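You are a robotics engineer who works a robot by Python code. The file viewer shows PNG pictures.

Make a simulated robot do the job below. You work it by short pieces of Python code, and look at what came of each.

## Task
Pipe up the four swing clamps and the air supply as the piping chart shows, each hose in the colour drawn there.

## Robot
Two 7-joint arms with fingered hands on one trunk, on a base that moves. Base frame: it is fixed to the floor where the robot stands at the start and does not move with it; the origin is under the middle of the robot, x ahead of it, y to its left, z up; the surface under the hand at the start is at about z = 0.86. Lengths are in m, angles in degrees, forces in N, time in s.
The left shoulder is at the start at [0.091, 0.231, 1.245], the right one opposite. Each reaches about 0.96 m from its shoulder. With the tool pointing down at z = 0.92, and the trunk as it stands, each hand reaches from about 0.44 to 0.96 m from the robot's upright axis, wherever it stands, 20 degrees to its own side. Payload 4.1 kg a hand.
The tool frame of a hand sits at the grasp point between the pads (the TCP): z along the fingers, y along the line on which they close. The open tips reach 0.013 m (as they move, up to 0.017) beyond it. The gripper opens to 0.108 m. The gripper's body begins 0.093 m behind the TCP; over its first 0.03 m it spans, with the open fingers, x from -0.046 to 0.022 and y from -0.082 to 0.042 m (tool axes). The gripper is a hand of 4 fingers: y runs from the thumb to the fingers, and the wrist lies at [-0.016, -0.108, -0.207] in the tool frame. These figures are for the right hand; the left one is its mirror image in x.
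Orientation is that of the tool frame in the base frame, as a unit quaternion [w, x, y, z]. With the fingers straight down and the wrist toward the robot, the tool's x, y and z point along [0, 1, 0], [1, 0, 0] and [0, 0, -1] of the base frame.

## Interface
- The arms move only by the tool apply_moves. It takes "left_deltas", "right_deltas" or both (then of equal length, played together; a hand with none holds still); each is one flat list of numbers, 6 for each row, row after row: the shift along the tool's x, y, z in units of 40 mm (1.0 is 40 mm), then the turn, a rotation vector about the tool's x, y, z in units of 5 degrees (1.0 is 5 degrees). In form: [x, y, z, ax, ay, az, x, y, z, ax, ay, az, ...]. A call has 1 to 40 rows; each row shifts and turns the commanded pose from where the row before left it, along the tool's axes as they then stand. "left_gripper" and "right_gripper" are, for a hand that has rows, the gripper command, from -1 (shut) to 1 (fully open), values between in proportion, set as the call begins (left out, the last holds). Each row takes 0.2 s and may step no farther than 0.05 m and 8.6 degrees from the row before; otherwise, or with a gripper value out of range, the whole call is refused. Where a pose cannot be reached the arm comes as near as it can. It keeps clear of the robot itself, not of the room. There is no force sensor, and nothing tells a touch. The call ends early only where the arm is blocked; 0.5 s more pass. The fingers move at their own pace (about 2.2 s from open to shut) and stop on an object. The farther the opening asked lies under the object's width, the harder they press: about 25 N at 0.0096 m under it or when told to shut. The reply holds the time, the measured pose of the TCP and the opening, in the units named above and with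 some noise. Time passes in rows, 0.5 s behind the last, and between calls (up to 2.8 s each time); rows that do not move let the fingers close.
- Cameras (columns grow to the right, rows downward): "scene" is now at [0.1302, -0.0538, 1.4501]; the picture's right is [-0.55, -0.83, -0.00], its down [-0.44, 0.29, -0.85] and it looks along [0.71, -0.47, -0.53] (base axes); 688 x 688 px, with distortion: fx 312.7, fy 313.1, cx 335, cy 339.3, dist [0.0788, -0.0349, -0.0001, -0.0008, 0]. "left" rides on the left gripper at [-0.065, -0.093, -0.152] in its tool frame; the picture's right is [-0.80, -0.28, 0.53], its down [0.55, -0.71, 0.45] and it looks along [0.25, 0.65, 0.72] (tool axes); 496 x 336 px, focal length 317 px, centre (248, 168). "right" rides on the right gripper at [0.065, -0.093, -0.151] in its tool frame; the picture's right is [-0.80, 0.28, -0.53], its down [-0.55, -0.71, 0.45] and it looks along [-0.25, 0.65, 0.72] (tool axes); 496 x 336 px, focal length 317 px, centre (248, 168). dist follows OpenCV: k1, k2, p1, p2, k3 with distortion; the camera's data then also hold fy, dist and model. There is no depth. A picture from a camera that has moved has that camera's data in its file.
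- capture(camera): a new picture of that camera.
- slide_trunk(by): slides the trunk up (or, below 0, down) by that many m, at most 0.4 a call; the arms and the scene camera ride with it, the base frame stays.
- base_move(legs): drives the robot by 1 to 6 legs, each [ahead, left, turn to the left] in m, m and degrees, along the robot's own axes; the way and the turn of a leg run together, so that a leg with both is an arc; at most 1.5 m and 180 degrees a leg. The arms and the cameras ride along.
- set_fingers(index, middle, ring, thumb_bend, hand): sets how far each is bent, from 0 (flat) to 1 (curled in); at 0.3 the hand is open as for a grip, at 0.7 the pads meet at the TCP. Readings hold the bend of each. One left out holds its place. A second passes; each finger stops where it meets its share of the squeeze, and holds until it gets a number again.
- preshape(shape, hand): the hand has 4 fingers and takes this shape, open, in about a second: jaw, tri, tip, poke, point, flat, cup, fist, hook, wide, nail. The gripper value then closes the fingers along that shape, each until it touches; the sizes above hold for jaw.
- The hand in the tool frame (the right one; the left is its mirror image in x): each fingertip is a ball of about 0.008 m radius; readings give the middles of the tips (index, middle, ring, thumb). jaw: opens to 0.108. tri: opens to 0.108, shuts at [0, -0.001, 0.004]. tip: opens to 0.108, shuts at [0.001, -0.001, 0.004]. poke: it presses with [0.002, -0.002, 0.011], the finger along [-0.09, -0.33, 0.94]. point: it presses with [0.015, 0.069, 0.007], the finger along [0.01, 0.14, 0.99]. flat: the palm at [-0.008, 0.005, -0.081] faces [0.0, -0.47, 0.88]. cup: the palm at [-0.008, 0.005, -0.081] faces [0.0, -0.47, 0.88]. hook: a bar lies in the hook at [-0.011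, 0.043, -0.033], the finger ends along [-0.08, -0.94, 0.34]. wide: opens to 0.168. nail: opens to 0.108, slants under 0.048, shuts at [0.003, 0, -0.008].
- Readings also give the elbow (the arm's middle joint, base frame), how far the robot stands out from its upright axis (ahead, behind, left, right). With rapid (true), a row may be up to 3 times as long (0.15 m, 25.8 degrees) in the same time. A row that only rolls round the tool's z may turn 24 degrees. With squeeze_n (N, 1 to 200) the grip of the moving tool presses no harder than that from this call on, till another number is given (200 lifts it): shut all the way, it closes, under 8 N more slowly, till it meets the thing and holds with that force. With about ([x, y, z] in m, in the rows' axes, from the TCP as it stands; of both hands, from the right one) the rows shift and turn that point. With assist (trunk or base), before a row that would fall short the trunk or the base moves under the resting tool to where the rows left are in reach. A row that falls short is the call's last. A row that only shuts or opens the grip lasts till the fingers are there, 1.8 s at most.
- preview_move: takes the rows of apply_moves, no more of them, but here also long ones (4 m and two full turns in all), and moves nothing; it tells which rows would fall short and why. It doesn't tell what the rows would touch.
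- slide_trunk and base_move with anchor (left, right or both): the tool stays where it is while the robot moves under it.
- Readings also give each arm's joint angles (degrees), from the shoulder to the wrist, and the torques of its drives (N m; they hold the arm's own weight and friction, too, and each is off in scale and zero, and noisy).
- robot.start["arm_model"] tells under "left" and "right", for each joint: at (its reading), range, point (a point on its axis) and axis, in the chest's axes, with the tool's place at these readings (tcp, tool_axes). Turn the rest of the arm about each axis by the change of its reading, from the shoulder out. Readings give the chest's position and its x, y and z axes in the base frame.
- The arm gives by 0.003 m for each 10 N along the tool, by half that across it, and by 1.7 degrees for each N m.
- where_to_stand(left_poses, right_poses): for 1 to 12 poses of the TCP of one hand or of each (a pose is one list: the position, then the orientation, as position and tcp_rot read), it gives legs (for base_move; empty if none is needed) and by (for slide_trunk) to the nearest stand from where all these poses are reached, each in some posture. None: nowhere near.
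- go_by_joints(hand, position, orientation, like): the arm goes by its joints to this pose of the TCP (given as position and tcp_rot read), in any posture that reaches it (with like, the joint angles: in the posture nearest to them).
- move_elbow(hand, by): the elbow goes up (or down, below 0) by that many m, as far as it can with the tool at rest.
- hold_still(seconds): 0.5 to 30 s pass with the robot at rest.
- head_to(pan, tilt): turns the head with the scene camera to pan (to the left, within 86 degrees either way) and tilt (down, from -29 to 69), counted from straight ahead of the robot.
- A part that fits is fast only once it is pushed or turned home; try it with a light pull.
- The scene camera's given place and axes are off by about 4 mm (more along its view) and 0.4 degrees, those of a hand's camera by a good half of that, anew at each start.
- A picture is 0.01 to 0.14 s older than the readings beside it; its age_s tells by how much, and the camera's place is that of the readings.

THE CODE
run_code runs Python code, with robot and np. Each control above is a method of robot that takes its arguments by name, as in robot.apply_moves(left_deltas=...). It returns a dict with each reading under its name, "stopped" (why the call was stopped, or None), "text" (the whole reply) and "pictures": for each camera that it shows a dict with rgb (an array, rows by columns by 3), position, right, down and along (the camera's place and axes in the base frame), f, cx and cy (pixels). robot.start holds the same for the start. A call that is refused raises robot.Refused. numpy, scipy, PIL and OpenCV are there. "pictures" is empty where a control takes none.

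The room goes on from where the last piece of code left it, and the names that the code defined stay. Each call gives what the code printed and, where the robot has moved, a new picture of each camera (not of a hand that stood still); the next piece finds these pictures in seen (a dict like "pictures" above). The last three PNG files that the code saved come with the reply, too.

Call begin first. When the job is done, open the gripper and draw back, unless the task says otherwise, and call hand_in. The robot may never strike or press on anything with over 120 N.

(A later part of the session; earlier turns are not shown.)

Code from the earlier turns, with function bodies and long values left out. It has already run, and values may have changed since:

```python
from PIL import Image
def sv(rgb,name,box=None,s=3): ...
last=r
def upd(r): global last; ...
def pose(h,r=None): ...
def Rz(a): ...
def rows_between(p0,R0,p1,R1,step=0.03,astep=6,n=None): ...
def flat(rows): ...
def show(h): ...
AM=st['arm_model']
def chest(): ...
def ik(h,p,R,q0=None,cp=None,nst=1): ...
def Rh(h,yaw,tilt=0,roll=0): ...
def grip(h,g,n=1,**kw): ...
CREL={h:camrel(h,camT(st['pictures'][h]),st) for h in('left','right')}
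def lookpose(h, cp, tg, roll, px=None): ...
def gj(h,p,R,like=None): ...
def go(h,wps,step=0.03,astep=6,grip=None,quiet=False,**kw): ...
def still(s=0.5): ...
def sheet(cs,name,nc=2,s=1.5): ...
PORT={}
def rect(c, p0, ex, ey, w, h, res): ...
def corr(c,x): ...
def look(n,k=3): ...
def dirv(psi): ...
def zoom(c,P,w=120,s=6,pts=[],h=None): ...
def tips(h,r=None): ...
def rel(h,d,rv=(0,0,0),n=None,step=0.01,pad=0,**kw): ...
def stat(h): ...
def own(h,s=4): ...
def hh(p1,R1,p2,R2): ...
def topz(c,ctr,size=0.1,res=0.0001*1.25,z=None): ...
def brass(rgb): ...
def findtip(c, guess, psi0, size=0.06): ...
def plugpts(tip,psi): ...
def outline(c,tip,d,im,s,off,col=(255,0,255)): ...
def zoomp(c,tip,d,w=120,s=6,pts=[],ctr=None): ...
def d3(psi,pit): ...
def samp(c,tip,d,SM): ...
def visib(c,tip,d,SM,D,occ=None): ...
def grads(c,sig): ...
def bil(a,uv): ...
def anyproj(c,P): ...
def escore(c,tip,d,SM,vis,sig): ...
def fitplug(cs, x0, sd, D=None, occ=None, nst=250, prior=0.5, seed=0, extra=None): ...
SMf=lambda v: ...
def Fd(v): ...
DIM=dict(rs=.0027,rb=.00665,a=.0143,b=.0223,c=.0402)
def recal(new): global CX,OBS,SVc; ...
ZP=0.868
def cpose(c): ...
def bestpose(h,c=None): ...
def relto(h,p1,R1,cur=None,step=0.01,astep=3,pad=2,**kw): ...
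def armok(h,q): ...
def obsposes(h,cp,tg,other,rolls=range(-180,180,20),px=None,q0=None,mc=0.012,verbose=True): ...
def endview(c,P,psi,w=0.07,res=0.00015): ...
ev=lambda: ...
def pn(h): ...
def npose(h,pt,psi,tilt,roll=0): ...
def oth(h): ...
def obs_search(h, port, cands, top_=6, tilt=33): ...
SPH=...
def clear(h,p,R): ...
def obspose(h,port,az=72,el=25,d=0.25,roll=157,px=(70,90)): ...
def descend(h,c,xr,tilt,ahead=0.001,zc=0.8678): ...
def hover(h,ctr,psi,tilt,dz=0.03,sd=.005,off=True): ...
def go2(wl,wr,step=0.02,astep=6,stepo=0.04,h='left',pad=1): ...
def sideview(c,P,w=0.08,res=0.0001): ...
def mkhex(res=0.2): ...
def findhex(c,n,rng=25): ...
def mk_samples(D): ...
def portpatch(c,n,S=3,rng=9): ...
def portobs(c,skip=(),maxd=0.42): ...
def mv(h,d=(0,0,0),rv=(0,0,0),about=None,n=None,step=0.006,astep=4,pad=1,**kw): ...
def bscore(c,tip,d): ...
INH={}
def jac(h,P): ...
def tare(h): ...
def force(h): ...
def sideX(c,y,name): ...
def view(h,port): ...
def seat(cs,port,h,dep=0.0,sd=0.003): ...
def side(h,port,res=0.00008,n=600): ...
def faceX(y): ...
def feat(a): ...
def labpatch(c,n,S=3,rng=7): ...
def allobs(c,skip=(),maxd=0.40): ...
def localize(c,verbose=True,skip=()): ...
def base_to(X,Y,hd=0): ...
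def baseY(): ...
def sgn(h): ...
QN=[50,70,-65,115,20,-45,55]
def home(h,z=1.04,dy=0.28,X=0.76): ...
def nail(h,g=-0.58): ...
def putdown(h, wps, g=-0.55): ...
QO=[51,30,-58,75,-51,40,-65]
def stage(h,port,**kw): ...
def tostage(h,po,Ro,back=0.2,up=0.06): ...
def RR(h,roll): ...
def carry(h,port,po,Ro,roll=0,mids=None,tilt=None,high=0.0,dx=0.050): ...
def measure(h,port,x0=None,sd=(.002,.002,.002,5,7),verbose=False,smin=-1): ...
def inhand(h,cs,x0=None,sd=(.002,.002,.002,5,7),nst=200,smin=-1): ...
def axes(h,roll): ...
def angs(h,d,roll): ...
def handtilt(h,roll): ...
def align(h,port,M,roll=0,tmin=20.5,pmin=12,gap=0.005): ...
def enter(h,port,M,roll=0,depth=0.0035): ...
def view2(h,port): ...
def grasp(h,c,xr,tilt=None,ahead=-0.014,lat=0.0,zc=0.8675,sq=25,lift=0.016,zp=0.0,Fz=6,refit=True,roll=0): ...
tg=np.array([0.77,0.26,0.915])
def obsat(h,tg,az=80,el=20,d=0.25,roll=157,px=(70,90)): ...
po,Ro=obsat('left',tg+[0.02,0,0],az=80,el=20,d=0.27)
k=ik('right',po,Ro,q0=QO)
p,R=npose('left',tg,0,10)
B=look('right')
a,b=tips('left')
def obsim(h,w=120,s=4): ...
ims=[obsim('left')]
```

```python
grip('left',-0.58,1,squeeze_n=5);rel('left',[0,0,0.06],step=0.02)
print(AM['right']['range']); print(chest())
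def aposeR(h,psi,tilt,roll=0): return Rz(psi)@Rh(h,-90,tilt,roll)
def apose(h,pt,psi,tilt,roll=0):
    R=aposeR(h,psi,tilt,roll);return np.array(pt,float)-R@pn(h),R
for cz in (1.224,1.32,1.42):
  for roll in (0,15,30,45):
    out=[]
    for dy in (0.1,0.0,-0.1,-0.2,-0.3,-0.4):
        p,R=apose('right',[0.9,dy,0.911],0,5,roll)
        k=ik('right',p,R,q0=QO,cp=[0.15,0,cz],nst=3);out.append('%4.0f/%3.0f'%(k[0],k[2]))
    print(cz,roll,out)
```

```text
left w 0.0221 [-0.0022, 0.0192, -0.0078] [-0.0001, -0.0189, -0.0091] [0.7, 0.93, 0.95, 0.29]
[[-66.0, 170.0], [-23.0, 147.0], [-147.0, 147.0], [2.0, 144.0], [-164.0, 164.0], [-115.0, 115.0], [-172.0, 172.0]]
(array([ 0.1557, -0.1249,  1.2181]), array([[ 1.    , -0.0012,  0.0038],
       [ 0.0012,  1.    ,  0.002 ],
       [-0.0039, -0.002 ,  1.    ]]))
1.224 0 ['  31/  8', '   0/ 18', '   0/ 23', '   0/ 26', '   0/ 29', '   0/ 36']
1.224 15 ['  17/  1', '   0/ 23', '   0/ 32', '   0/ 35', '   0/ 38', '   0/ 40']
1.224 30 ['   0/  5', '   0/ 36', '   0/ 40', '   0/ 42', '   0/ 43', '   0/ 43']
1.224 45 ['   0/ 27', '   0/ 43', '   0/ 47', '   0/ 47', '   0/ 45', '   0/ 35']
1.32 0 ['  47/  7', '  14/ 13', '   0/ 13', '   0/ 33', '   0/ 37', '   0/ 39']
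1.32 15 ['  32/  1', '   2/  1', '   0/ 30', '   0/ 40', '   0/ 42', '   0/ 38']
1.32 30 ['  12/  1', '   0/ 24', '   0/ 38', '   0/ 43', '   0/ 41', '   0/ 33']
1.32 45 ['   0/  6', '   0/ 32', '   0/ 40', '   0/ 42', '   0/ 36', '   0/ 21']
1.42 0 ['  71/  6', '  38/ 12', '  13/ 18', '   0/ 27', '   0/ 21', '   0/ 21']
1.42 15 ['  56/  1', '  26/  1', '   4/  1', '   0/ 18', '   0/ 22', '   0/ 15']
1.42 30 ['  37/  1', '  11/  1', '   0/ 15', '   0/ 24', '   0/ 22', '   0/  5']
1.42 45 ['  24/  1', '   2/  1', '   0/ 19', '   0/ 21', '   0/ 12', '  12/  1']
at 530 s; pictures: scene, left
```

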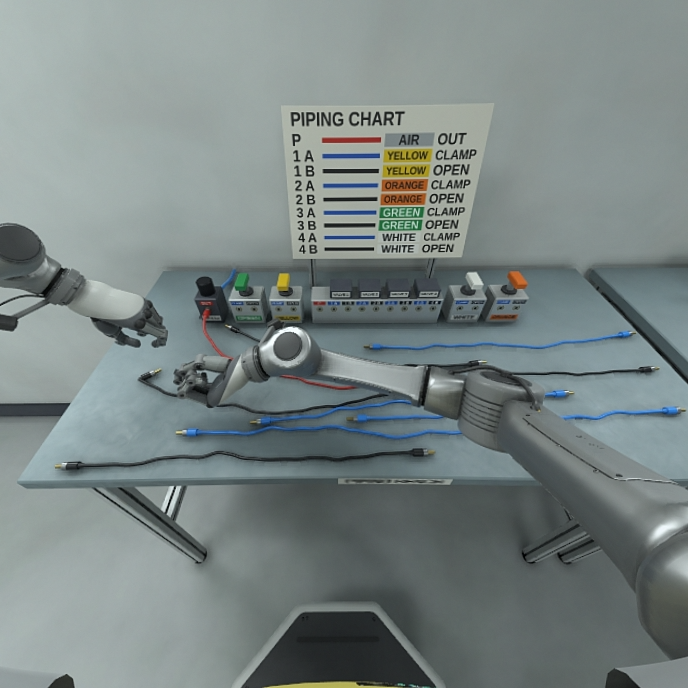

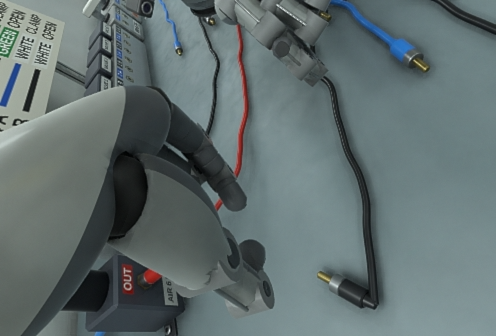

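```python
print(SPH)
h='right'
for dy in (0.0,-0.1,-0.2):
    cp=[0.15,PORT['2A'][1]-dy,1.224]
    for roll in (25,35):
        p,R=apose(h,PORT['2A']+[-0.017,0,0],0,5,roll);k=ik(h,p,R,q0=QO,cp=cp)
        po,Ro=obspose(h,'2A',az=72,el=20,d=0.26);ko=ik('left',po,Ro,q0=QO,cp=cp)
        print(dy,roll,k[1],k[2],k[3],'| obs',ko[1],ko[2],ko[3],'hh',hh(po,Ro,p,R),clear(h,p,R),'cam',p+R@CREL[h][0])
# path
cp=[0.15,-0.1,1.224];q=QN
for t in np.linspace(0,1,7):
    p,R=apose(h,[0.78+0.08*t,-0.22,0.87+0.04*t],90*(1-t),3,30*t);k=ik(h,p,R,q0=q,cp=cp);q=k[1];print(t,k)
```

```text
[[ 0.     0.    -0.008  0.018]
 [ 0.     0.03  -0.04   0.022]
 [ 0.    -0.04  -0.025  0.018]
 [ 0.    -0.048 -0.06   0.022]
 [-0.028  0.02  -0.048  0.022]
 [-0.012  0.02  -0.095  0.033]
 [-0.012 -0.04  -0.11   0.038]
 [-0.015 -0.07  -0.155  0.038]
 [-0.016 -0.108 -0.207  0.05 ]
 [ 0.069 -0.105 -0.162  0.028]
 [ 0.04  -0.12  -0.2    0.025]]
0.0 25 [ 88.  15. -94.  34. -86.  80. -51.] 32.0 [ 0.62 -0.38  1.22] | obs [ 39.  44. -51.  80. -45.  53. -75.] 62.0 [0.47 0.27 1.02] hh 0.077 [ 0.02  -0.018  0.03 ] cam [ 0.9504 -0.1674  1.0828]
0.0 35 [ 85.  21. -90.  40. -83.  74. -51.] 38.0 [ 0.62 -0.43  1.21] | obs [ 39.  44. -51.  80. -45.  53. -75.] 62.0 [0.47 0.27 1.02] hh 0.086 [ 0.02  -0.022  0.031] cam [ 0.9504 -0.1976  1.0844]
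-0.1 25 [ 86.  29. -94.  47. -87.  77. -52.] 38.0 [ 0.62 -0.38  1.23] | obs [ 44.  35. -55.  79. -51.  45. -69.] 58.0 [0.5  0.32 1.01] hh 0.077 [ 0.02  -0.018  0.03 ] cam [ 0.9504 -0.1674  1.0828]
-0.1 35 [ 82.  33. -89.  50. -84.  72. -55.] 43.0 [ 0.61 -0.41  1.22] | obs [ 44.  35. -55.  79. -51.  45. -69.] 58.0 [0.5  0.32 1.01] hh 0.086 [ 0.02  -0.022  0.031] cam [ 0.9504 -0.1976  1.0844]
-0.2 25 [ 83.  40. -93.  53. -89.  75. -57.] 40.0 [ 0.6  -0.35  1.24] | obs [ 49.  26. -60.  74. -53.  38. -66.] 49.0 [0.53 0.35 1.01] hh 0.077 [ 0.02  -0.018  0.03 ] cam [ 0.9504 -0.1674  1.0828]
-0.2 35 [ 78.  43. -87.  53. -85.  72. -62.] 43.0 [ 0.59 -0.38  1.22] | obs [ 49.  26. -60.  74. -53.  38. -66.] 49.0 [0.53 0.35 1.01] hh 0.086 [ 0.02  -0.022  0.031] cam [ 0.9504 -0.1976  1.0844]
0.0 (np.float64(0.0), array([ 53.,  47., -74., 113.,  27., -73.,  86.]), np.float64(31.0), array([ 0.52, -0.55,  1.09]))
0.16666666666666666 (np.float64(0.0), array([ 62.,  46., -80., 110.,  37., -79., 101.]), np.float64(34.0), array([ 0.55, -0.53,  1.13]))
0.3333333333333333 (np.float64(0.0), array([ 69.,  44., -84., 105.,  48., -82., 114.]), np.float64(33.0), array([ 0.57, -0.51,  1.16]))
0.5 (np.float64(0.0), array([ 73.,  42., -84., 100.,  59., -84., 124.]), np.float64(31.0), array([ 0.58, -0.49,  1.18]))
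0.6666666666666666 (np.float64(0.0), array([ 77.,  41., -86.,  94.,  69., -83., 134.]), np.float64(32.0), array([ 0.59, -0.47,  1.2 ]))
0.8333333333333333 (np.float64(0.0), array([ 80.,  40., -88.,  90.,  78., -80., 145.]), np.float64(27.0), array([ 0.6 , -0.46,  1.22]))
1.0 (np.float64(0.0), array([ 80.,  40., -86.,  87.,  83., -79., 155.]), np.float64(17.0), array([ 0.6 , -0.46,  1.22]))
at 530 s; pictures: none, as the robot has not moved
```

```python
p,R=npose('left',[0.77,0.28,0.95],90,0)
go('left',[(p,R)]);grip('left',-0.84,2,squeeze_n=5)
B=look('right');a,b=tips('left');m=(a+b)/2;print(B['position'],m)
def gridim(c,P,ex,ey,w=0.16,res=0.0002):
    n=int(w/res);im=rect(c,P,ex,ey,n,n,res).copy()
    for k in range(-7,8):
        v=int(n/2+k*0.01/res);col=(255,255,0) if k else (255,0,0)
        for u in range(0,n,10): im[v,u:u+2]=col;im[u:u+2,v]=col
    return im
im1=gridim(B,m,[1,0,0],[0,0,-1]);grip('left',-0.65,2,squeeze_n=5);B=look('right');im2=gridim(B,m,[1,0,0],[0,0,-1])
sheet([im1,im2],'a.png',2,1)
```

```text
left p [0.7708 0.2834 0.9431] x [ 0.001  1.    -0.001] y [ 1.    -0.001  0.004] z [ 0.004 -0.001 -1.   ] w 0.0228 q [41.7, 83.5, -56.6, 119.0, 47.4, -52.5, 60.9] elb [0.368 0.47  1.208]
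left w 0.0098 [-0.0032, 0.0127, -0.0087] [-0.0008, -0.013, -0.009] [0.72, 0.93, 0.95, 0.3]
[0.7446 0.0112 1.0105] [0.7706 0.2812 0.9514]
left w 0.0186 [-0.002, 0.0172, -0.0072] [-0.0016, -0.0183, -0.0095] [0.71, 0.93, 0.95, 0.29]
at 535 s; pictures: scene, left, a.png
```

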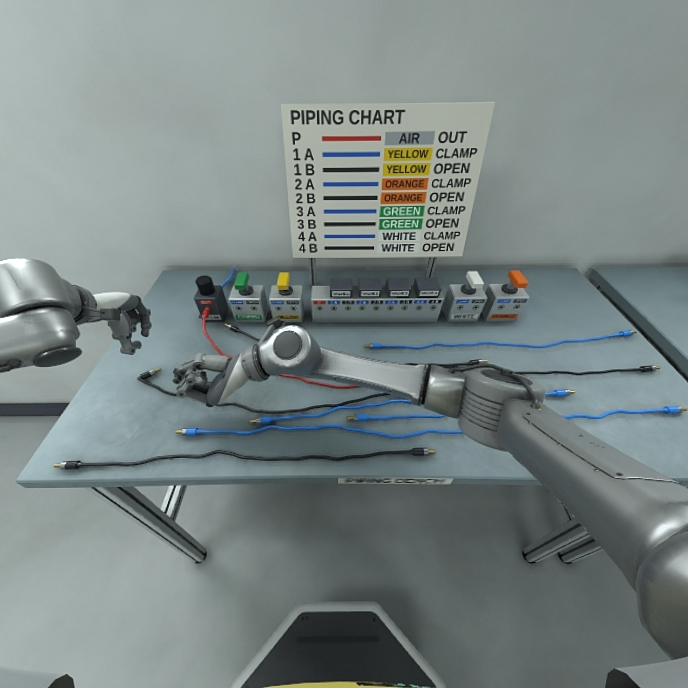

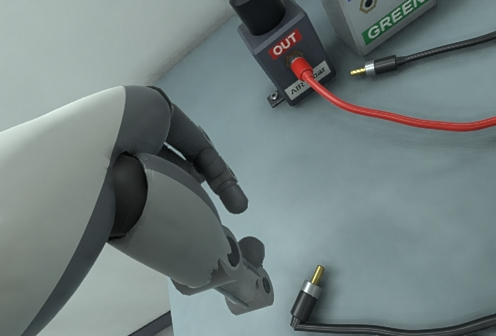

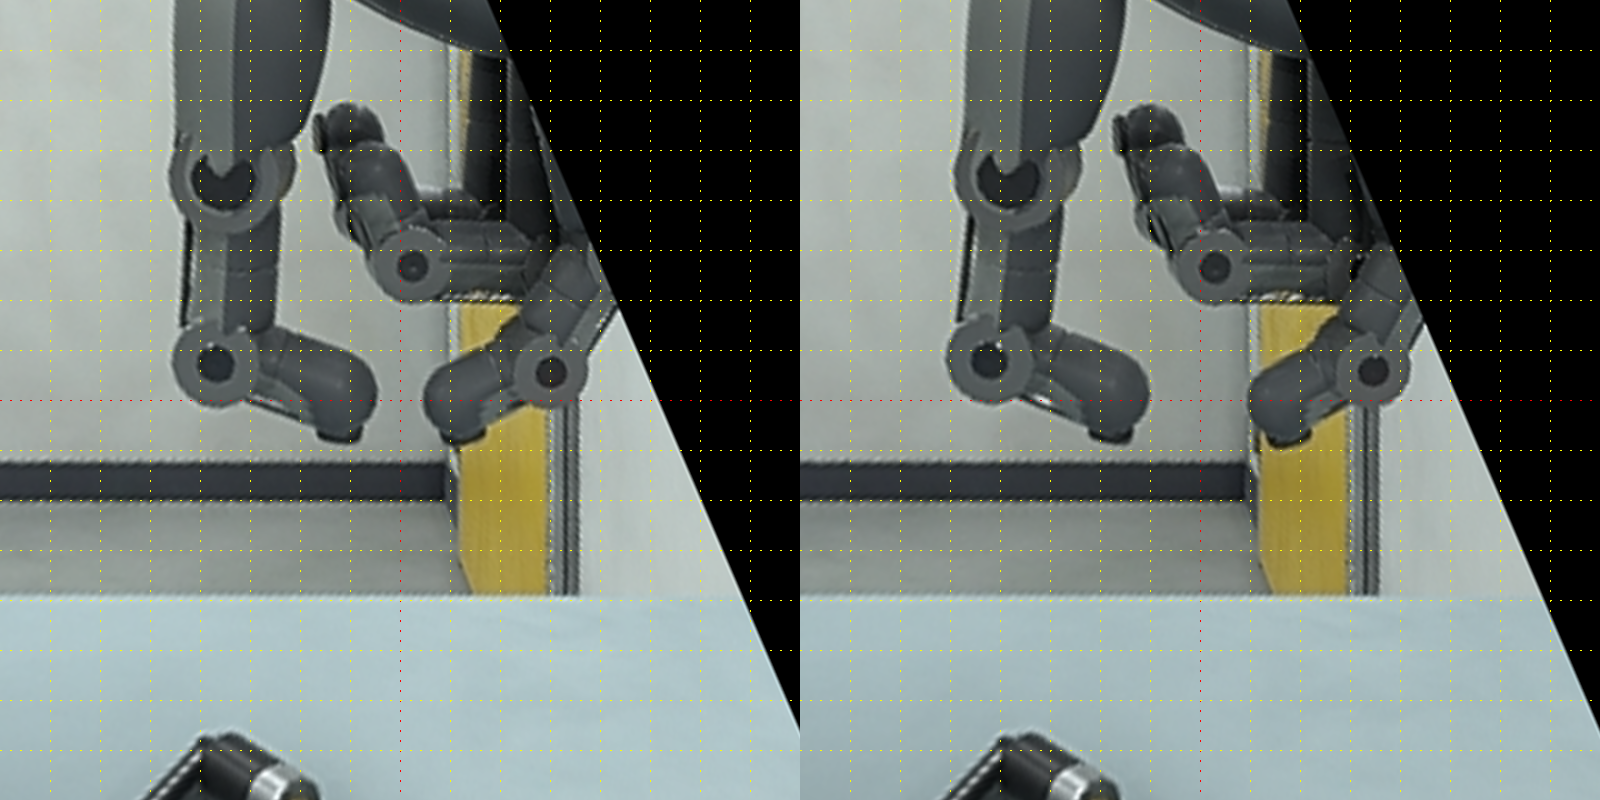

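```python
go('right',[(pose('right')[0]+[0.02,-0.2,0.1],None)],step=0.04,quiet=True)
home('right',z=1.04,dy=0.15,X=0.80)
nail('right')
def hoverA(h,ctr,psi,tilt=3,dz=0.03,sd=.005,off=0.010,roll=0,sdp=6):
    p,R=apose(h,np.r_[ctr[:2],ZP+dz],psi,tilt,roll);p=p+R@np.array([0,-off,0])
    p0,R0=pose(h);zz=max(min(p0[2],0.98),p[2]+0.04)
    w=[(np.r_[p0[:2],max(zz,p0[2])],R0),(np.r_[p[:2],zz],R),(p,R)]
    q=None
    for a,b in w[1:]:
        k=ik(h,a,b,q0=q);q=k[1]
        if k[0]>1 or k[2]<6: print('REACH?',k);return None,None
    r=go(h,w);still()
    c=look(h);x,tip,d,q=fitplug([c],np.r_[ctr[0],ctr[1],ZP,psi,0],[sd,sd,0,sdp,0],nst=600);print(x,q)
    Image.fromarray(zoomp(c,tip,d,200,4,tips(h))).save('a.png')
    return c,x
h='right'
c,xr=hoverA(h,[0.824,-0.225],90)
```

```text
right p [ 0.7995 -0.2756  1.041 ] x [-0.408  0.906 -0.109] y [0.876 0.423 0.232] z [ 0.256 -0.001 -0.967] w 0.0001 q [62.8, 63.3, -65.8, 127.5, 34.5, -63.5, 61.9] elb [ 0.503 -0.64   1.193]
right w 0.0236 [0.0022, 0.0194, -0.0077] [0.0001, -0.0199, -0.0085] [0.7, 0.93, 0.95, 0.3]
right p [ 0.8152 -0.2277  0.8877] x [-0.     0.999  0.052] y [ 1.     0.001 -0.001] z [-0.001  0.052 -0.999] w 0.023 q [57.9, 44.5, -71.7, 110.7, 31.4, -75.4, 84.1] elb [ 0.546 -0.557  1.1  ]
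[ 0.8246 -0.2238  0.868  89.4577  0.    ] [np.float64(0.38)]
at 546 s; pictures: scene, right, a.png
```

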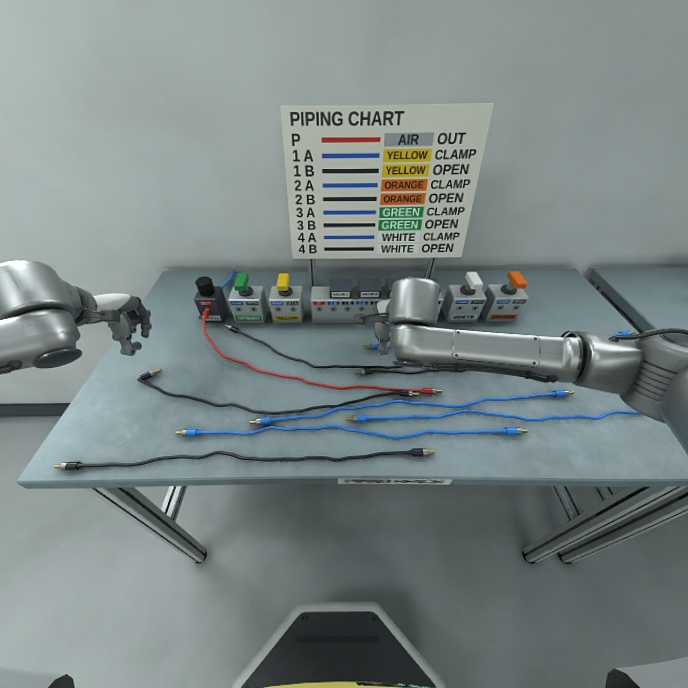

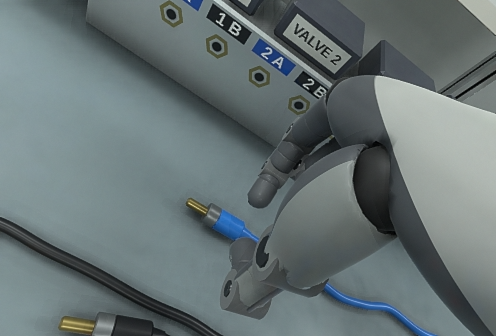

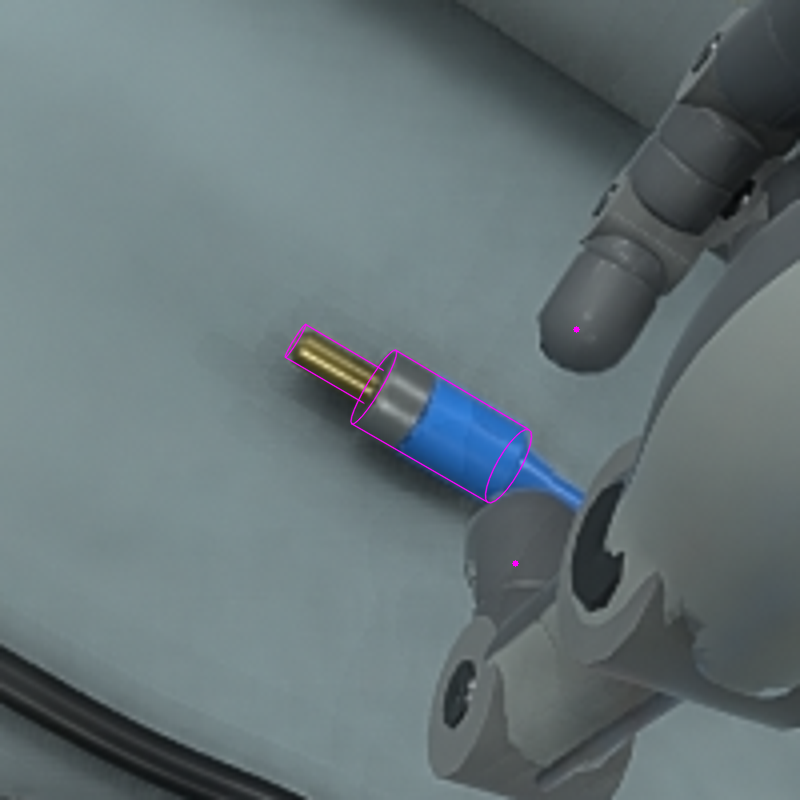

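```python
def graspA(h,c,xr,tilt=3,ahead=-0.002,zc=0.8668,sq=25,lift=0.012,zp=0.0,Fz=7,refit=True,roll=0,lat=0.0):
    psi=xr[3];off=dirv(psi)*ahead+aposeR(h,psi,0)[:,1]*lat
    pt=xr[:3]+off
    p,R=apose(h,[pt[0],pt[1],0.885+zp],psi,tilt,roll);pc,Rc=cpose(c)
    relto(h,p,R,(pc,Rc),step=0.01,pad=1)
    c=look(h,2);SM=mk_samples(DIM);x2=xr
    if refit:
        x2,tip,d,q=fitplug([c],xr,[.0015,.0015,0,1.5,0],nst=60,occ=lambda P,c:SM[:,0]>0.030);print('refit',((x2-xr)[:3]*1000).round(1),q)
    ims=[own(h,3)];tare(h)
    pc,Rc=cpose(c);pb,Rb=bestpose(h,c);pc[2]=pb[2]
    pt=(x2[:3]+xr[:3])/2+off
    p,R=apose(h,[pt[0],pt[1],zc+zp],psi,tilt,roll);relto(h,p,R,(pc,Rb),step=0.005);F=force(h);print('F',F,sum(tips(h))/2)
    for i in range(3):
        if F[2]<-Fz: break
        rel(h,[0,0,-0.0013],pad=2);F=force(h);print('F',F,sum(tips(h))/2)
    ims.append(own(h,3))
    grip(h,-1,4,squeeze_n=5);ims.append(own(h,3))
    upd(robot.apply_moves(**{h+'_deltas':[0.]*6,h+'_gripper':-1},squeeze_n=sq));stat(h)
    if lift: rel(h,[0,0,lift],step=0.008);stat(h)
    ims.append(own(h,3));INH.pop(h,None)
    return ims
def inown(h,c=None,x0=None,sd=(.002,.002,.002,4,8),nst=200):
    # in-hand pose from own camera, with the axis passing near the middle of the finger tips
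    c=c or look(h,2);p,R=cpose(c);f=np.array(c['r'][h+'_fingertips']);mid=p+R@(f[0]+f[3])/2
    if x0 is None:
        if h in INH: ctr=p+R@INH[h][0];d=R@INH[h][1]
        else: d=R[:,0]*-sgn(h);ctr=mid+R[:,2]*.001+d*0.002
        x0=np.r_[ctr,np.degrees(np.arctan2(d[1],d[0])),np.degrees(np.arcsin(d[2]))]
    SM=mk_samples(DIM)
    def extra(x,tip,d):
        e=mid-tip;e=e-d*(e@d);return 0.5*((e@R[:,1])/.0008)**2+0.5*(np.linalg.norm(e)/.003)**2
    x,tip,d,q=fitplug([c],x0,sd,occ=lambda P,c:SM[:,0]>0.027,nst=nst,extra=extra,prior=.3)
    e=mid-tip;s=-(e@d);e=e+d*s;INH[h]=(R.T@(x[:3]-p),R.T@d);dt=R.T@d
    print('t %.1f w %.4f'%(c['r']['t'],c['r'][h+'_grip_width']),'psi %.1f pit %.1f'%(x[3],x[4]),np.array(q),'s %.4f'%s,'axis off(tool)',(-R.T@e*1000).round(1),'rel pitch %.1f yaw %.1f'%(-np.degrees(np.arcsin(dt[2])),np.degrees(np.arcsin(dt[1]))))
    return x,tip,d,zoomp(c,tip,d,100,4,ctr=tip-d*.02)
port='2A'
po,Ro=stage(h,port)
o='left';ps=po+[-0.01,0.12,0.04];gj(o,ps,Ro,like=ik(o,ps,Ro,q0=QO)[1]);grip(o,-1,1,squeeze_n=5)
c=look(h)
ims=graspA(h,c,xr,lift=0.015)
m=inown(h);sheet(ims,'a.png',4,1);sv(m[3],'b.png',s=1.5)
```

```text
obs [ 0.7712 -0.142   0.9751] [0.025 0.052 0.145] (np.float64(0.0), array([ 42.,  40., -54.,  82., -49.,  47., -69.]), np.float64(62.0)) 0.081
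left p [ 0.7618 -0.0216  1.0163] x [-0.969 -0.078  0.233] y [-0.193 -0.343 -0.919] z [ 0.152 -0.936  0.318] w 0.0184 q [33.7, 49.3, -38.9, 86.2, -49.7, 60.0, -68.7] elb [0.441 0.369 1.021]
left w 0.0 [-0.0035, 0.0053, -0.0083] [-0.0019, -0.0071, -0.0085] [0.74, 0.95, 0.97, 0.29]
refit [-0.5  1.1  0. ] [np.float64(0.36)]
F [-2.5  0.5 -3.4] [ 0.825  -0.228   0.8682]
F [-2.9 -0.7 -4.3] [ 0.8264 -0.227   0.8681]
F [-3.1 -0.6 -6.9] [ 0.8263 -0.227   0.8684]
F [-2.8 -0.1 -9. ] [ 0.826  -0.2269  0.8681]
right w 0.0138 [0.0028, 0.014, -0.0094] [0.0023, -0.0132, -0.0091] [0.72, 0.96, 0.97, 0.3]
[ 0.8252 -0.2278  0.8585] idx [ 0.8376 -0.225   0.8687] th [ 0.8142 -0.2265  0.8684] w 0.013 [0.0036, 0.0124, -0.0099] [0.0018, -0.0109, -0.0098] [16.7  6.3  5.5  1.5  0.  -0.4 -0.2]
[ 0.8244 -0.2277  0.8693] idx [ 0.8378 -0.2251  0.8781] th [ 0.8135 -0.2264  0.8792] w 0.0118 [0.0033, 0.0134, -0.0087] [0.0018, -0.0109, -0.0098] [20.9  7.3  9.   2.4 -1.2  0.1 -0.3]
t 557.0 w 0.0118 psi 89.1 pit -1.7 [0.37] s 0.0343 axis off(tool) [-0.   0.1  0.5] rel pitch -5.2 yaw 0.3
at 557 s; pictures: scene, right, left, a.png, b.png
```

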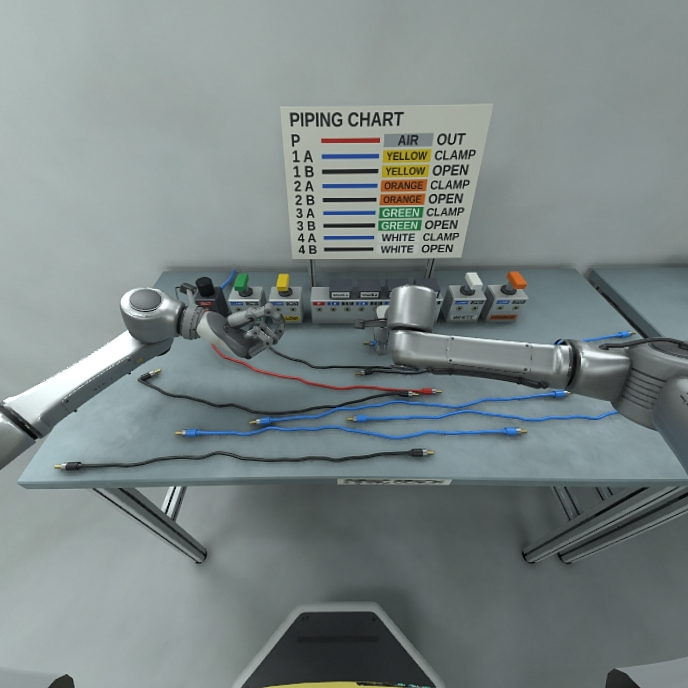

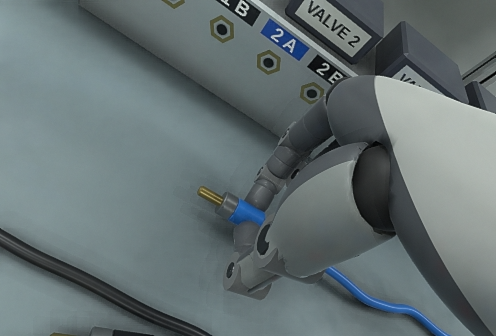

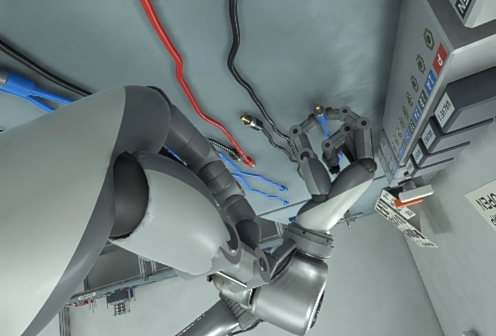

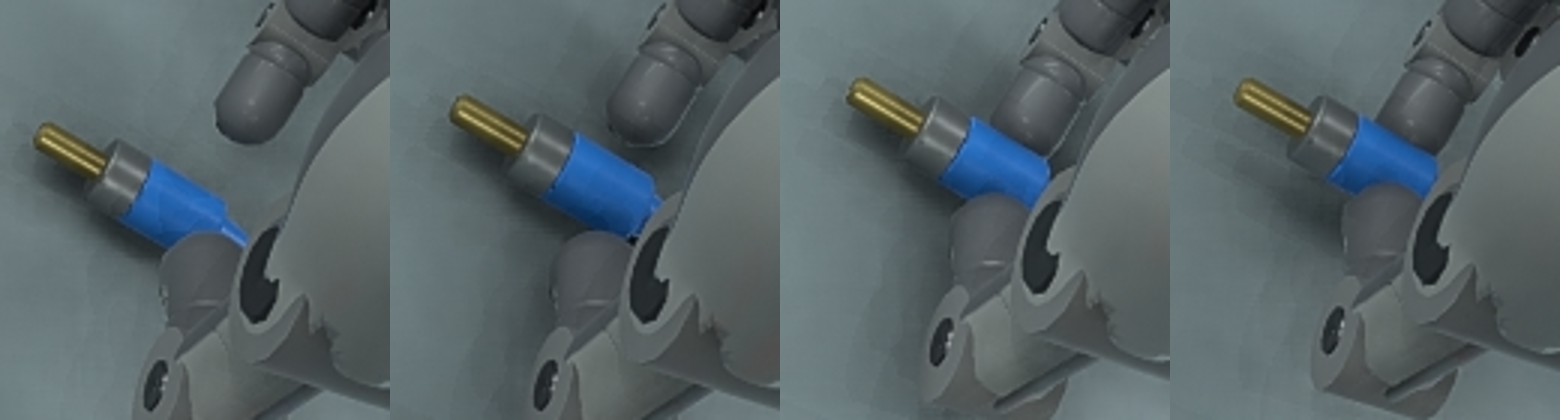

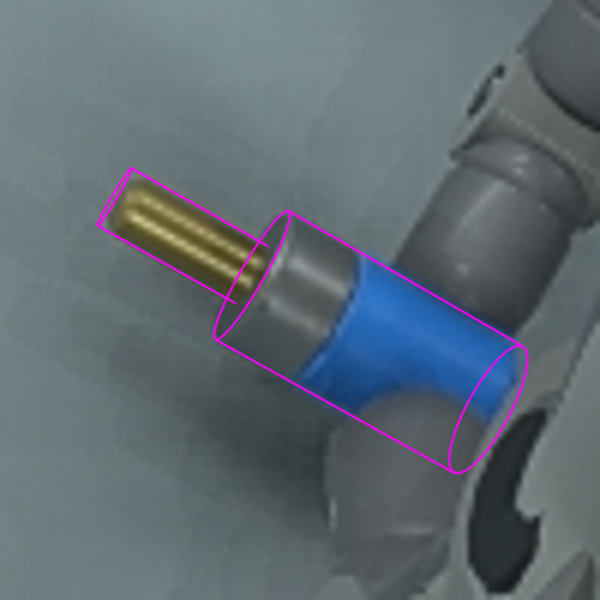

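```python
P=PORT[port];roll=20
w=[apose(h,[0.815,-0.215,0.895],50,3,8),apose(h,[0.815,P[1],P[2]],0,3,roll)]
pl,Rl=pose('left')
for p,R in w: print(hh(pl,Rl,p,R),hh(po,Ro,p,R))
for X in (0.84,0.86,0.875):
    p,R=apose(h,[X,P[1],P[2]],0,3,roll);print(X,hh(po,Ro,p,R))
r=go(h,w+[w[-1]],step=0.025,astep=7)
A=localize(look(h,2));m=inown(h,A);sv(m[3],'b.png',s=1.5)
```

```text
0.073 0.018
0.118 0.01
0.84 0.031
0.86 0.044
0.875 0.055
right p [ 0.8148 -0.19    0.9032] x [ 0.998 -0.025  0.055] y [-0.005 -0.941 -0.338] z [ 0.061  0.337 -0.94 ] w 0.0114 q [68.3, 29.4, -66.6, 93.6, 65.9, -107.9, 164.9] elb [ 0.602 -0.452  1.123]
right [('1B', 0.94, 0.1), ('2A', 0.94, 0.1), ('2B', 0.93, 0.1), ('3A', 0.9, 0.1), ('L2A', 0.89, 0.7), ('L2B', 0.89, 0.6)] [-0.9 -0.8 -1.1 -0.4  0.6  0.6]
t 560.5 w 0.0114 psi 3.4 pit -0.0 [0.44] s 0.0347 axis off(tool) [-0.1 -0.1  1.2] rel pitch -4.6 yaw -3.3
at 561 s; pictures: scene, right, b.png
```

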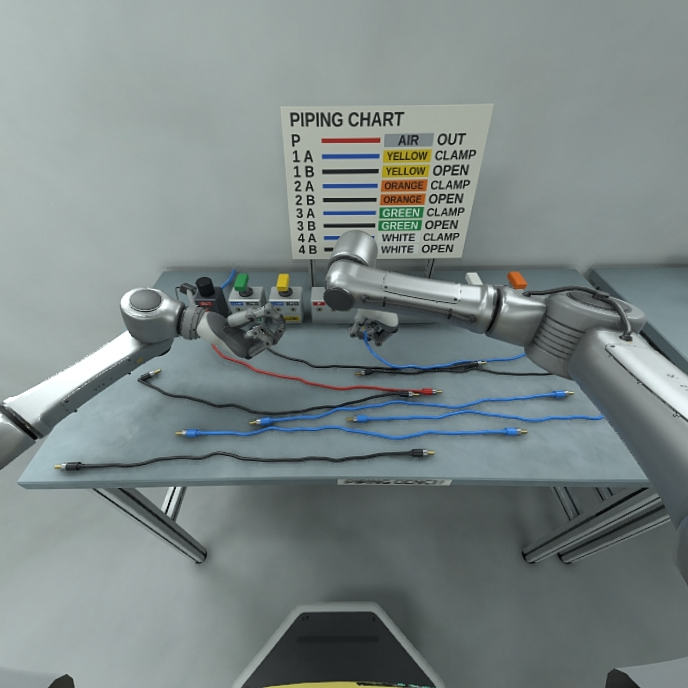

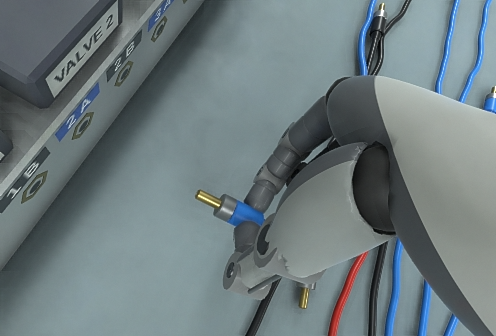

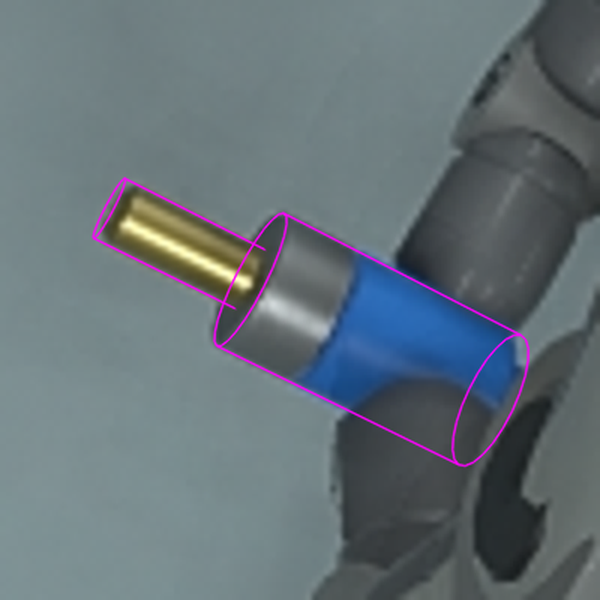

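```python
DXO={h:A['dx']}
def measA(h,port,sd=(.0015,.0015,.0015,3,4),smin=-1,verbose=False,useA=True,nst=150):
    A=corr(look(h,2),DXO[h]);B=localize(look(oth(h),2),verbose)
    p,R=cpose(A);f=np.array(A['r'][h+'_fingertips']);mid=p+R@(f[0]+f[3])/2
    ctr=p+R@INH[h][0];d=R@INH[h][1];x0=np.r_[ctr,np.degrees(np.arctan2(d[1],d[0])),np.degrees(np.arcsin(d[2]))]
    SM=mk_samples(DIM);P=PORT[port]
    def occ(Q,c):
        if c['name']==h:
            # hidden by fingers, or by the top edge of the block
            cp=c['position'];t=(0.9425-Q[:,2])/(cp[2]-Q[:,2]);xe=Q[:,0]+t*(cp[0]-Q[:,0])
            return (SM[:,0]>0.027)|(xe>P[0]-0.001)
        return (SM[:,0]>0.0225)|(Q[:,0]>P[0]-0.0005)
    def extra(x,tip,d):
        e=mid-tip;e=e-d*(e@d);return 0.5*((e@R[:,1])/.0015)**2+0.5*(np.linalg.norm(e)/.004)**2-(10*bscore(B,tip,d) if smin<0 else 0)
    x,tip,d,q=fitplug([A,B],x0,sd,occ=occ,nst=nst,extra=extra,prior=.5)
    e=mid-tip;s=-(e@d);e=e+d*s;INH[h]=(R.T@(x[:3]-p),R.T@d);dt=R.T@d
    print('t %.1f w %.4f'%(last['t'],last[h+'_grip_width']),'ERR',((tip-P)*1000).round(1),'psi %.1f pit %.1f'%(x[3],x[4]),np.array(q),'s %.4f'%s,'off',(-R.T@e*1000).round(1),'rel p %.1f y %.1f'%(-np.degrees(np.arcsin(dt[2])),np.degrees(np.arcsin(dt[1]))),'lm',len(B.get('obs',[])))
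    im=np.hstack([zoomp(B,tip,d,80,5,[P],ctr=tip-d*.004),zoomp(A,tip,d,80,5,[P],ctr=tip-d*.012)])
    return x,tip,d,im,A,B
x,tip,d=m[:3]
p,R=pose(h);dR=Rz(-x[3]*0.8);tgt=P+[-0.011,0,0]
wr=[(tgt+dR@(p-tip),dR@R)]
r=go2([(po+[0,0.04,0.01],Ro),(po,Ro)],wr,h='right',step=0.015,pad=2);show(h)
M=measA(h,port,verbose=True);sv(M[3],'a.png',s=1.5)
```

```text
right p [ 0.8696 -0.1906  0.9018] x [ 0.996 -0.072  0.053] y [-0.05  -0.941 -0.334] z [ 0.073  0.33  -0.941] w 0.0103 q [71.6, 24.6, -66.8, 77.8, 65.2, -104.8, 158.0] elb [ 0.611 -0.416  1.135]
left [('1A', 0.79, 0.1), ('1B', 0.95, 0.1), ('2A', 0.87, 0.2), ('2B', 0.82, 0.2), ('3A', 0.84, 0.2), ('3B', 0.77, 0.1), ('L1B', 0.96, 0.2), ('L2A', 0.93, 0.2), ('L2B', 0.95, 0.1), ('L3A', 0.83, 0.1), ('L3B', 0.93, 0.2)] [ 1.3 -0.7 -0.8 -2.7 -3.1 -5.2]
t 565.3 w 0.0103 ERR [-11.2   2.   -2.7] psi 2.5 pit -1.5 [0.41 0.42] s 0.0345 off [-0.4  0.3  3.6] rel p -6.3 y -4.7 lm 11
at 566 s; pictures: scene, right, left, a.png
```

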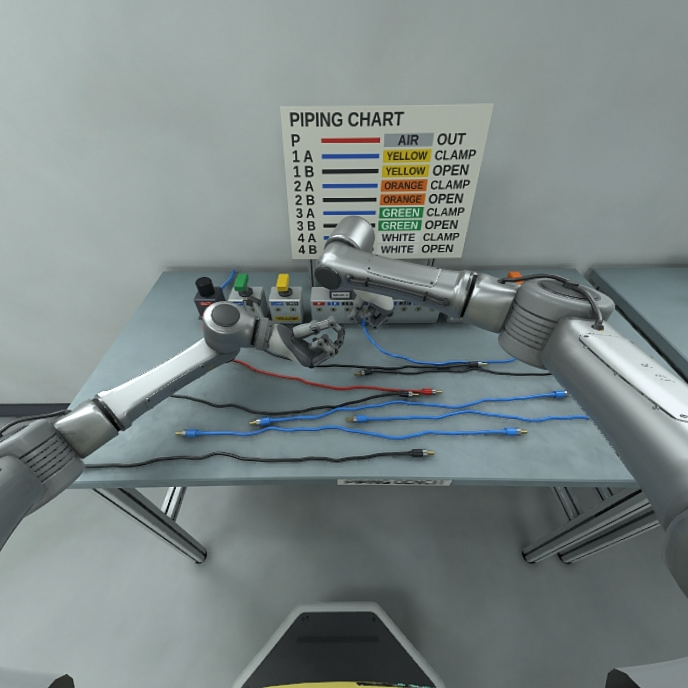

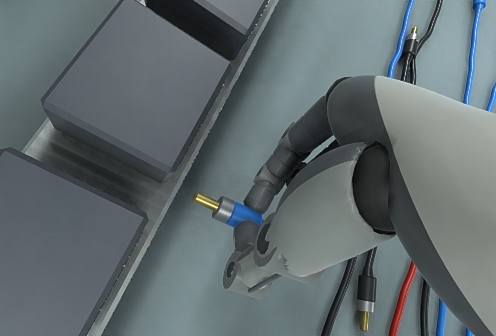

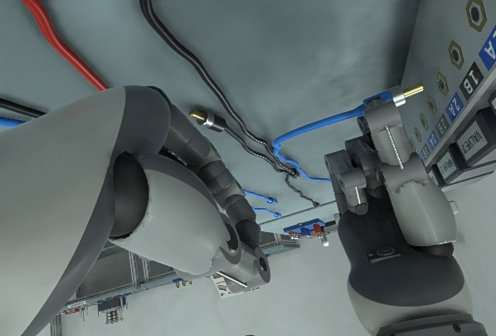

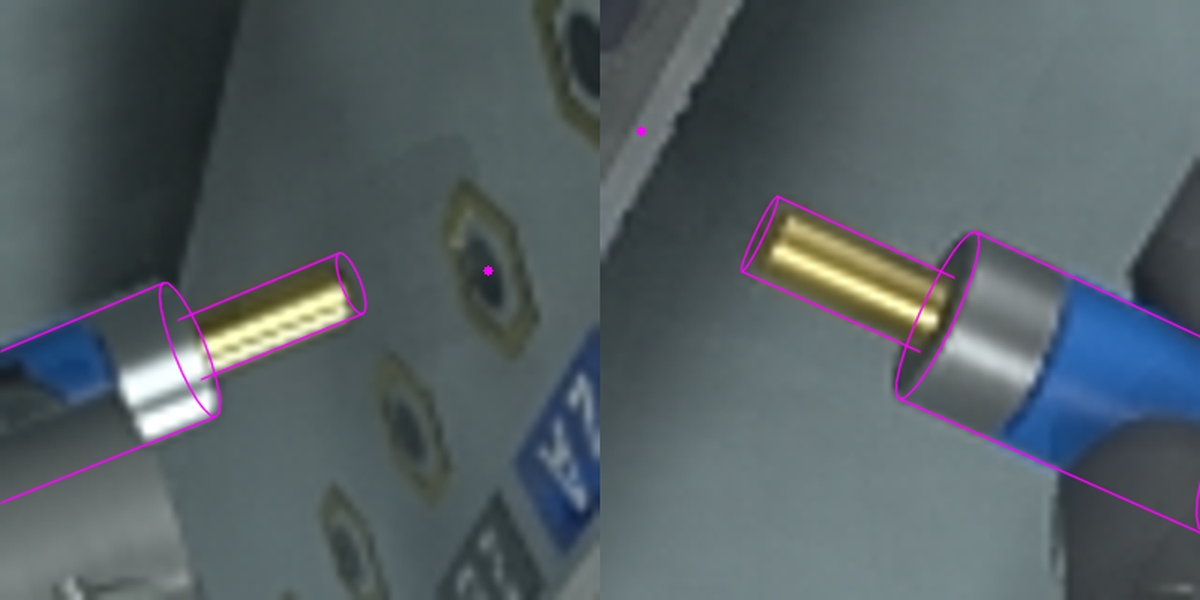

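```python
def shift(h,dv,step=0.004,pad=1,**kw): return rel(h,dv,step=step,pad=pad,**kw)
x,tip,d=M[:3]
shift(h,P+[-0.006,0,0]-tip,squeeze_n=15)
M=measA(h,port,nst=40);x,tip,d=M[:3];tare(h)
e=P-tip;e[0]=0
p,R=pose(h);p1=p+e+[0.002,0,0];p2=p+e+[P[0]-tip[0]+0.004,0,0]
rows=rows_between(p,R,p1,R,0.004)+[np.zeros(6)]+rows_between(p1,R,p2,R,0.003)+[np.zeros(6)]
upd(robot.apply_moves(**{h+'_deltas':flat(rows)}));F=force(h);print('enter F',F,'moved',((pose(h)[0]-p)*1000).round(1),last[h+'_grip_width'])
sheet([M[3],view2(h,port)],'a.png',1,1.3)
```

```text
t 567.3 w 0.0103 ERR [-6.   1.4 -1. ] psi 2.3 pit -1.3 [0.41 0.38] s 0.0342 off [-0.3  0.9  3.8] rel p -6.0 y -4.5 lm 10
enter F [ 8.8  0.  -1.2] moved [ 8.1 -1.7  2.7] 0.0103
at 569 s; pictures: scene, right, a.png
```

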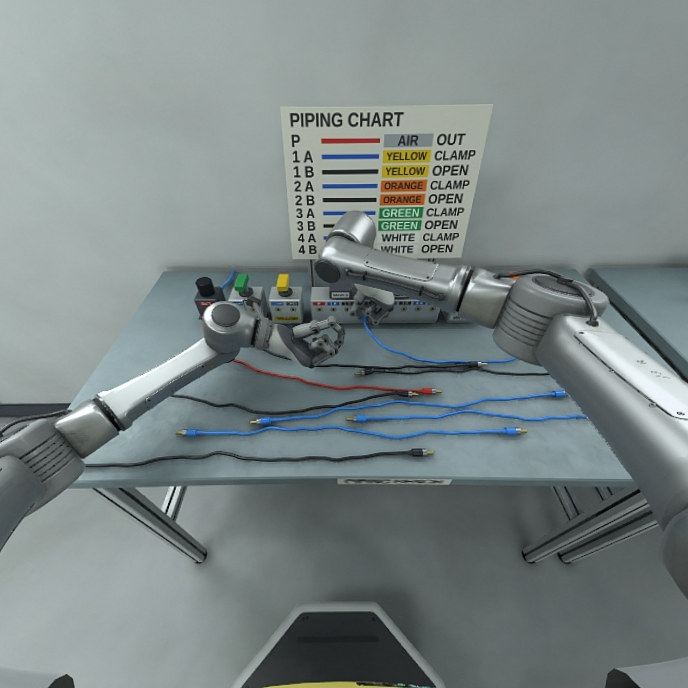

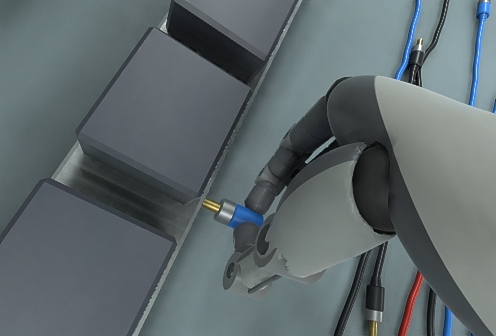

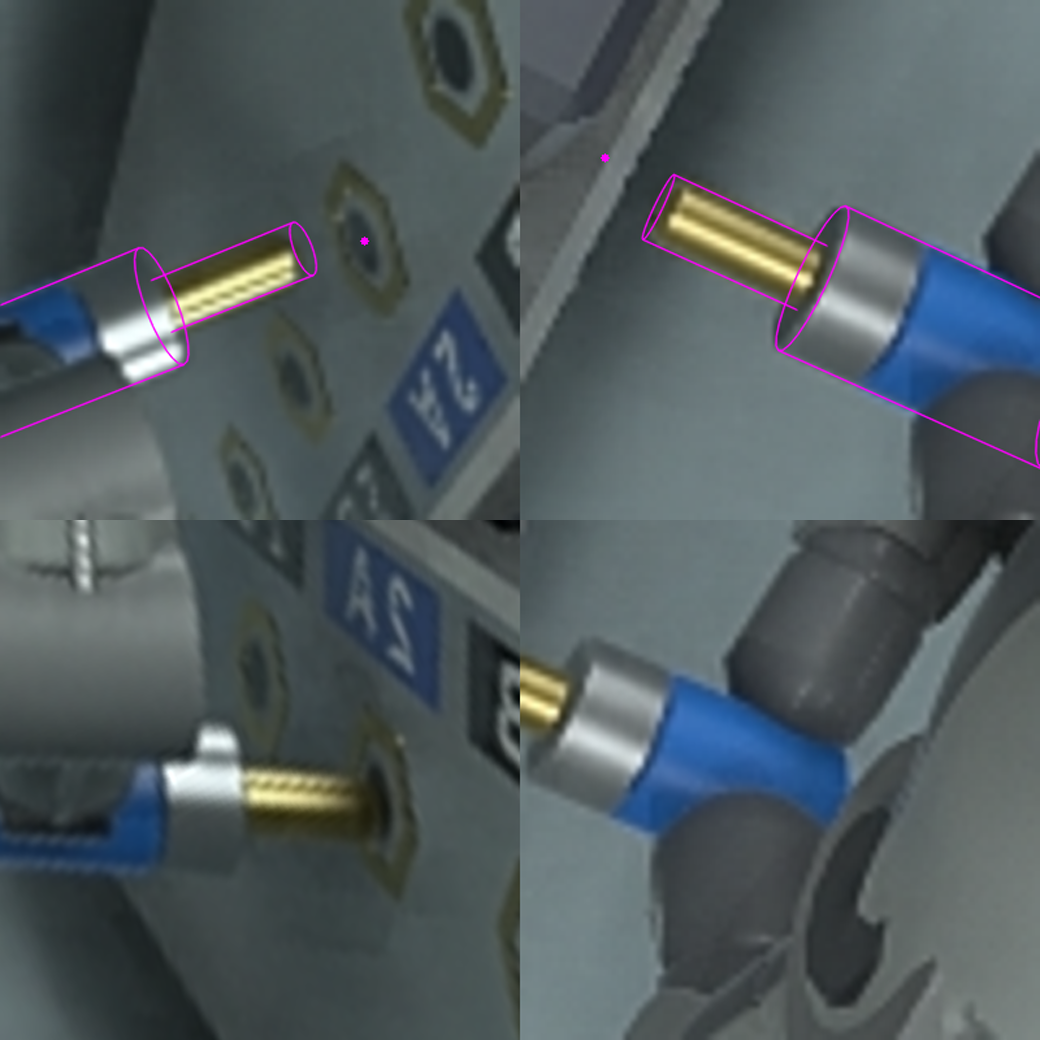

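```python
M=measA(h,port,nst=40,smin=0);sv(M[3],'a.png',s=1.5);print(force(h))
```

```text
t 568.8 w 0.0103 ERR [ 0.7 -1.2 -1.3] psi 2.8 pit -4.0 [0.39 0.33] s 0.0333 off [-0.7  1.6  5. ] rel p -8.7 y -4.2 lm 5
[ 8.8  0.  -1.2]
at 569 s; pictures: a.png
```

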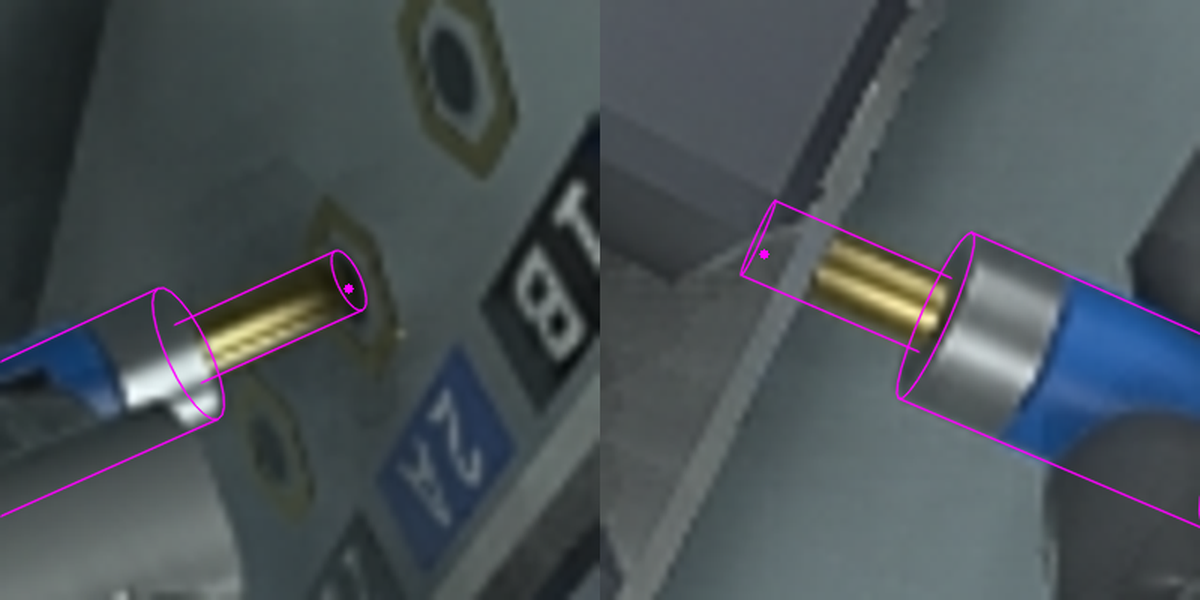

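```python
shift(h,[-0.0045,0.0010,0.0012],pad=2);print(force(h))
M=measA(h,port,nst=30,smin=0);im0=M[3]
tare(h);p,R=pose(h)
shift(h,[0.005,0,0],step=0.0025,pad=1);print('F',force(h),((pose(h)[0]-p)*1000).round(1))
M=measA(h,port,nst=30,smin=0);sheet([im0,M[3]],'a.png',1,1.3)
```

```text
[-0.2  0.1  0.2]
t 569.8 w 0.0106 ERR [-0.5  1.5 -0.3] psi 4.2 pit -3.0 [0.41 0.33] s 0.0341 off [-0.5  1.1  3.9] rel p -8.3 y -5.8 lm 5
F [ 2.  -0.7 -1.2] [4.4 0.4 0.1]
t 570.4 w 0.0107 ERR [2.9 0.5 0.5] psi 3.0 pit -2.3 [0.37 0.34] s 0.0342 off [-0.4  0.7  3.8] rel p -7.2 y -4.9 lm 5
at 570 s; pictures: scene, a.png
```

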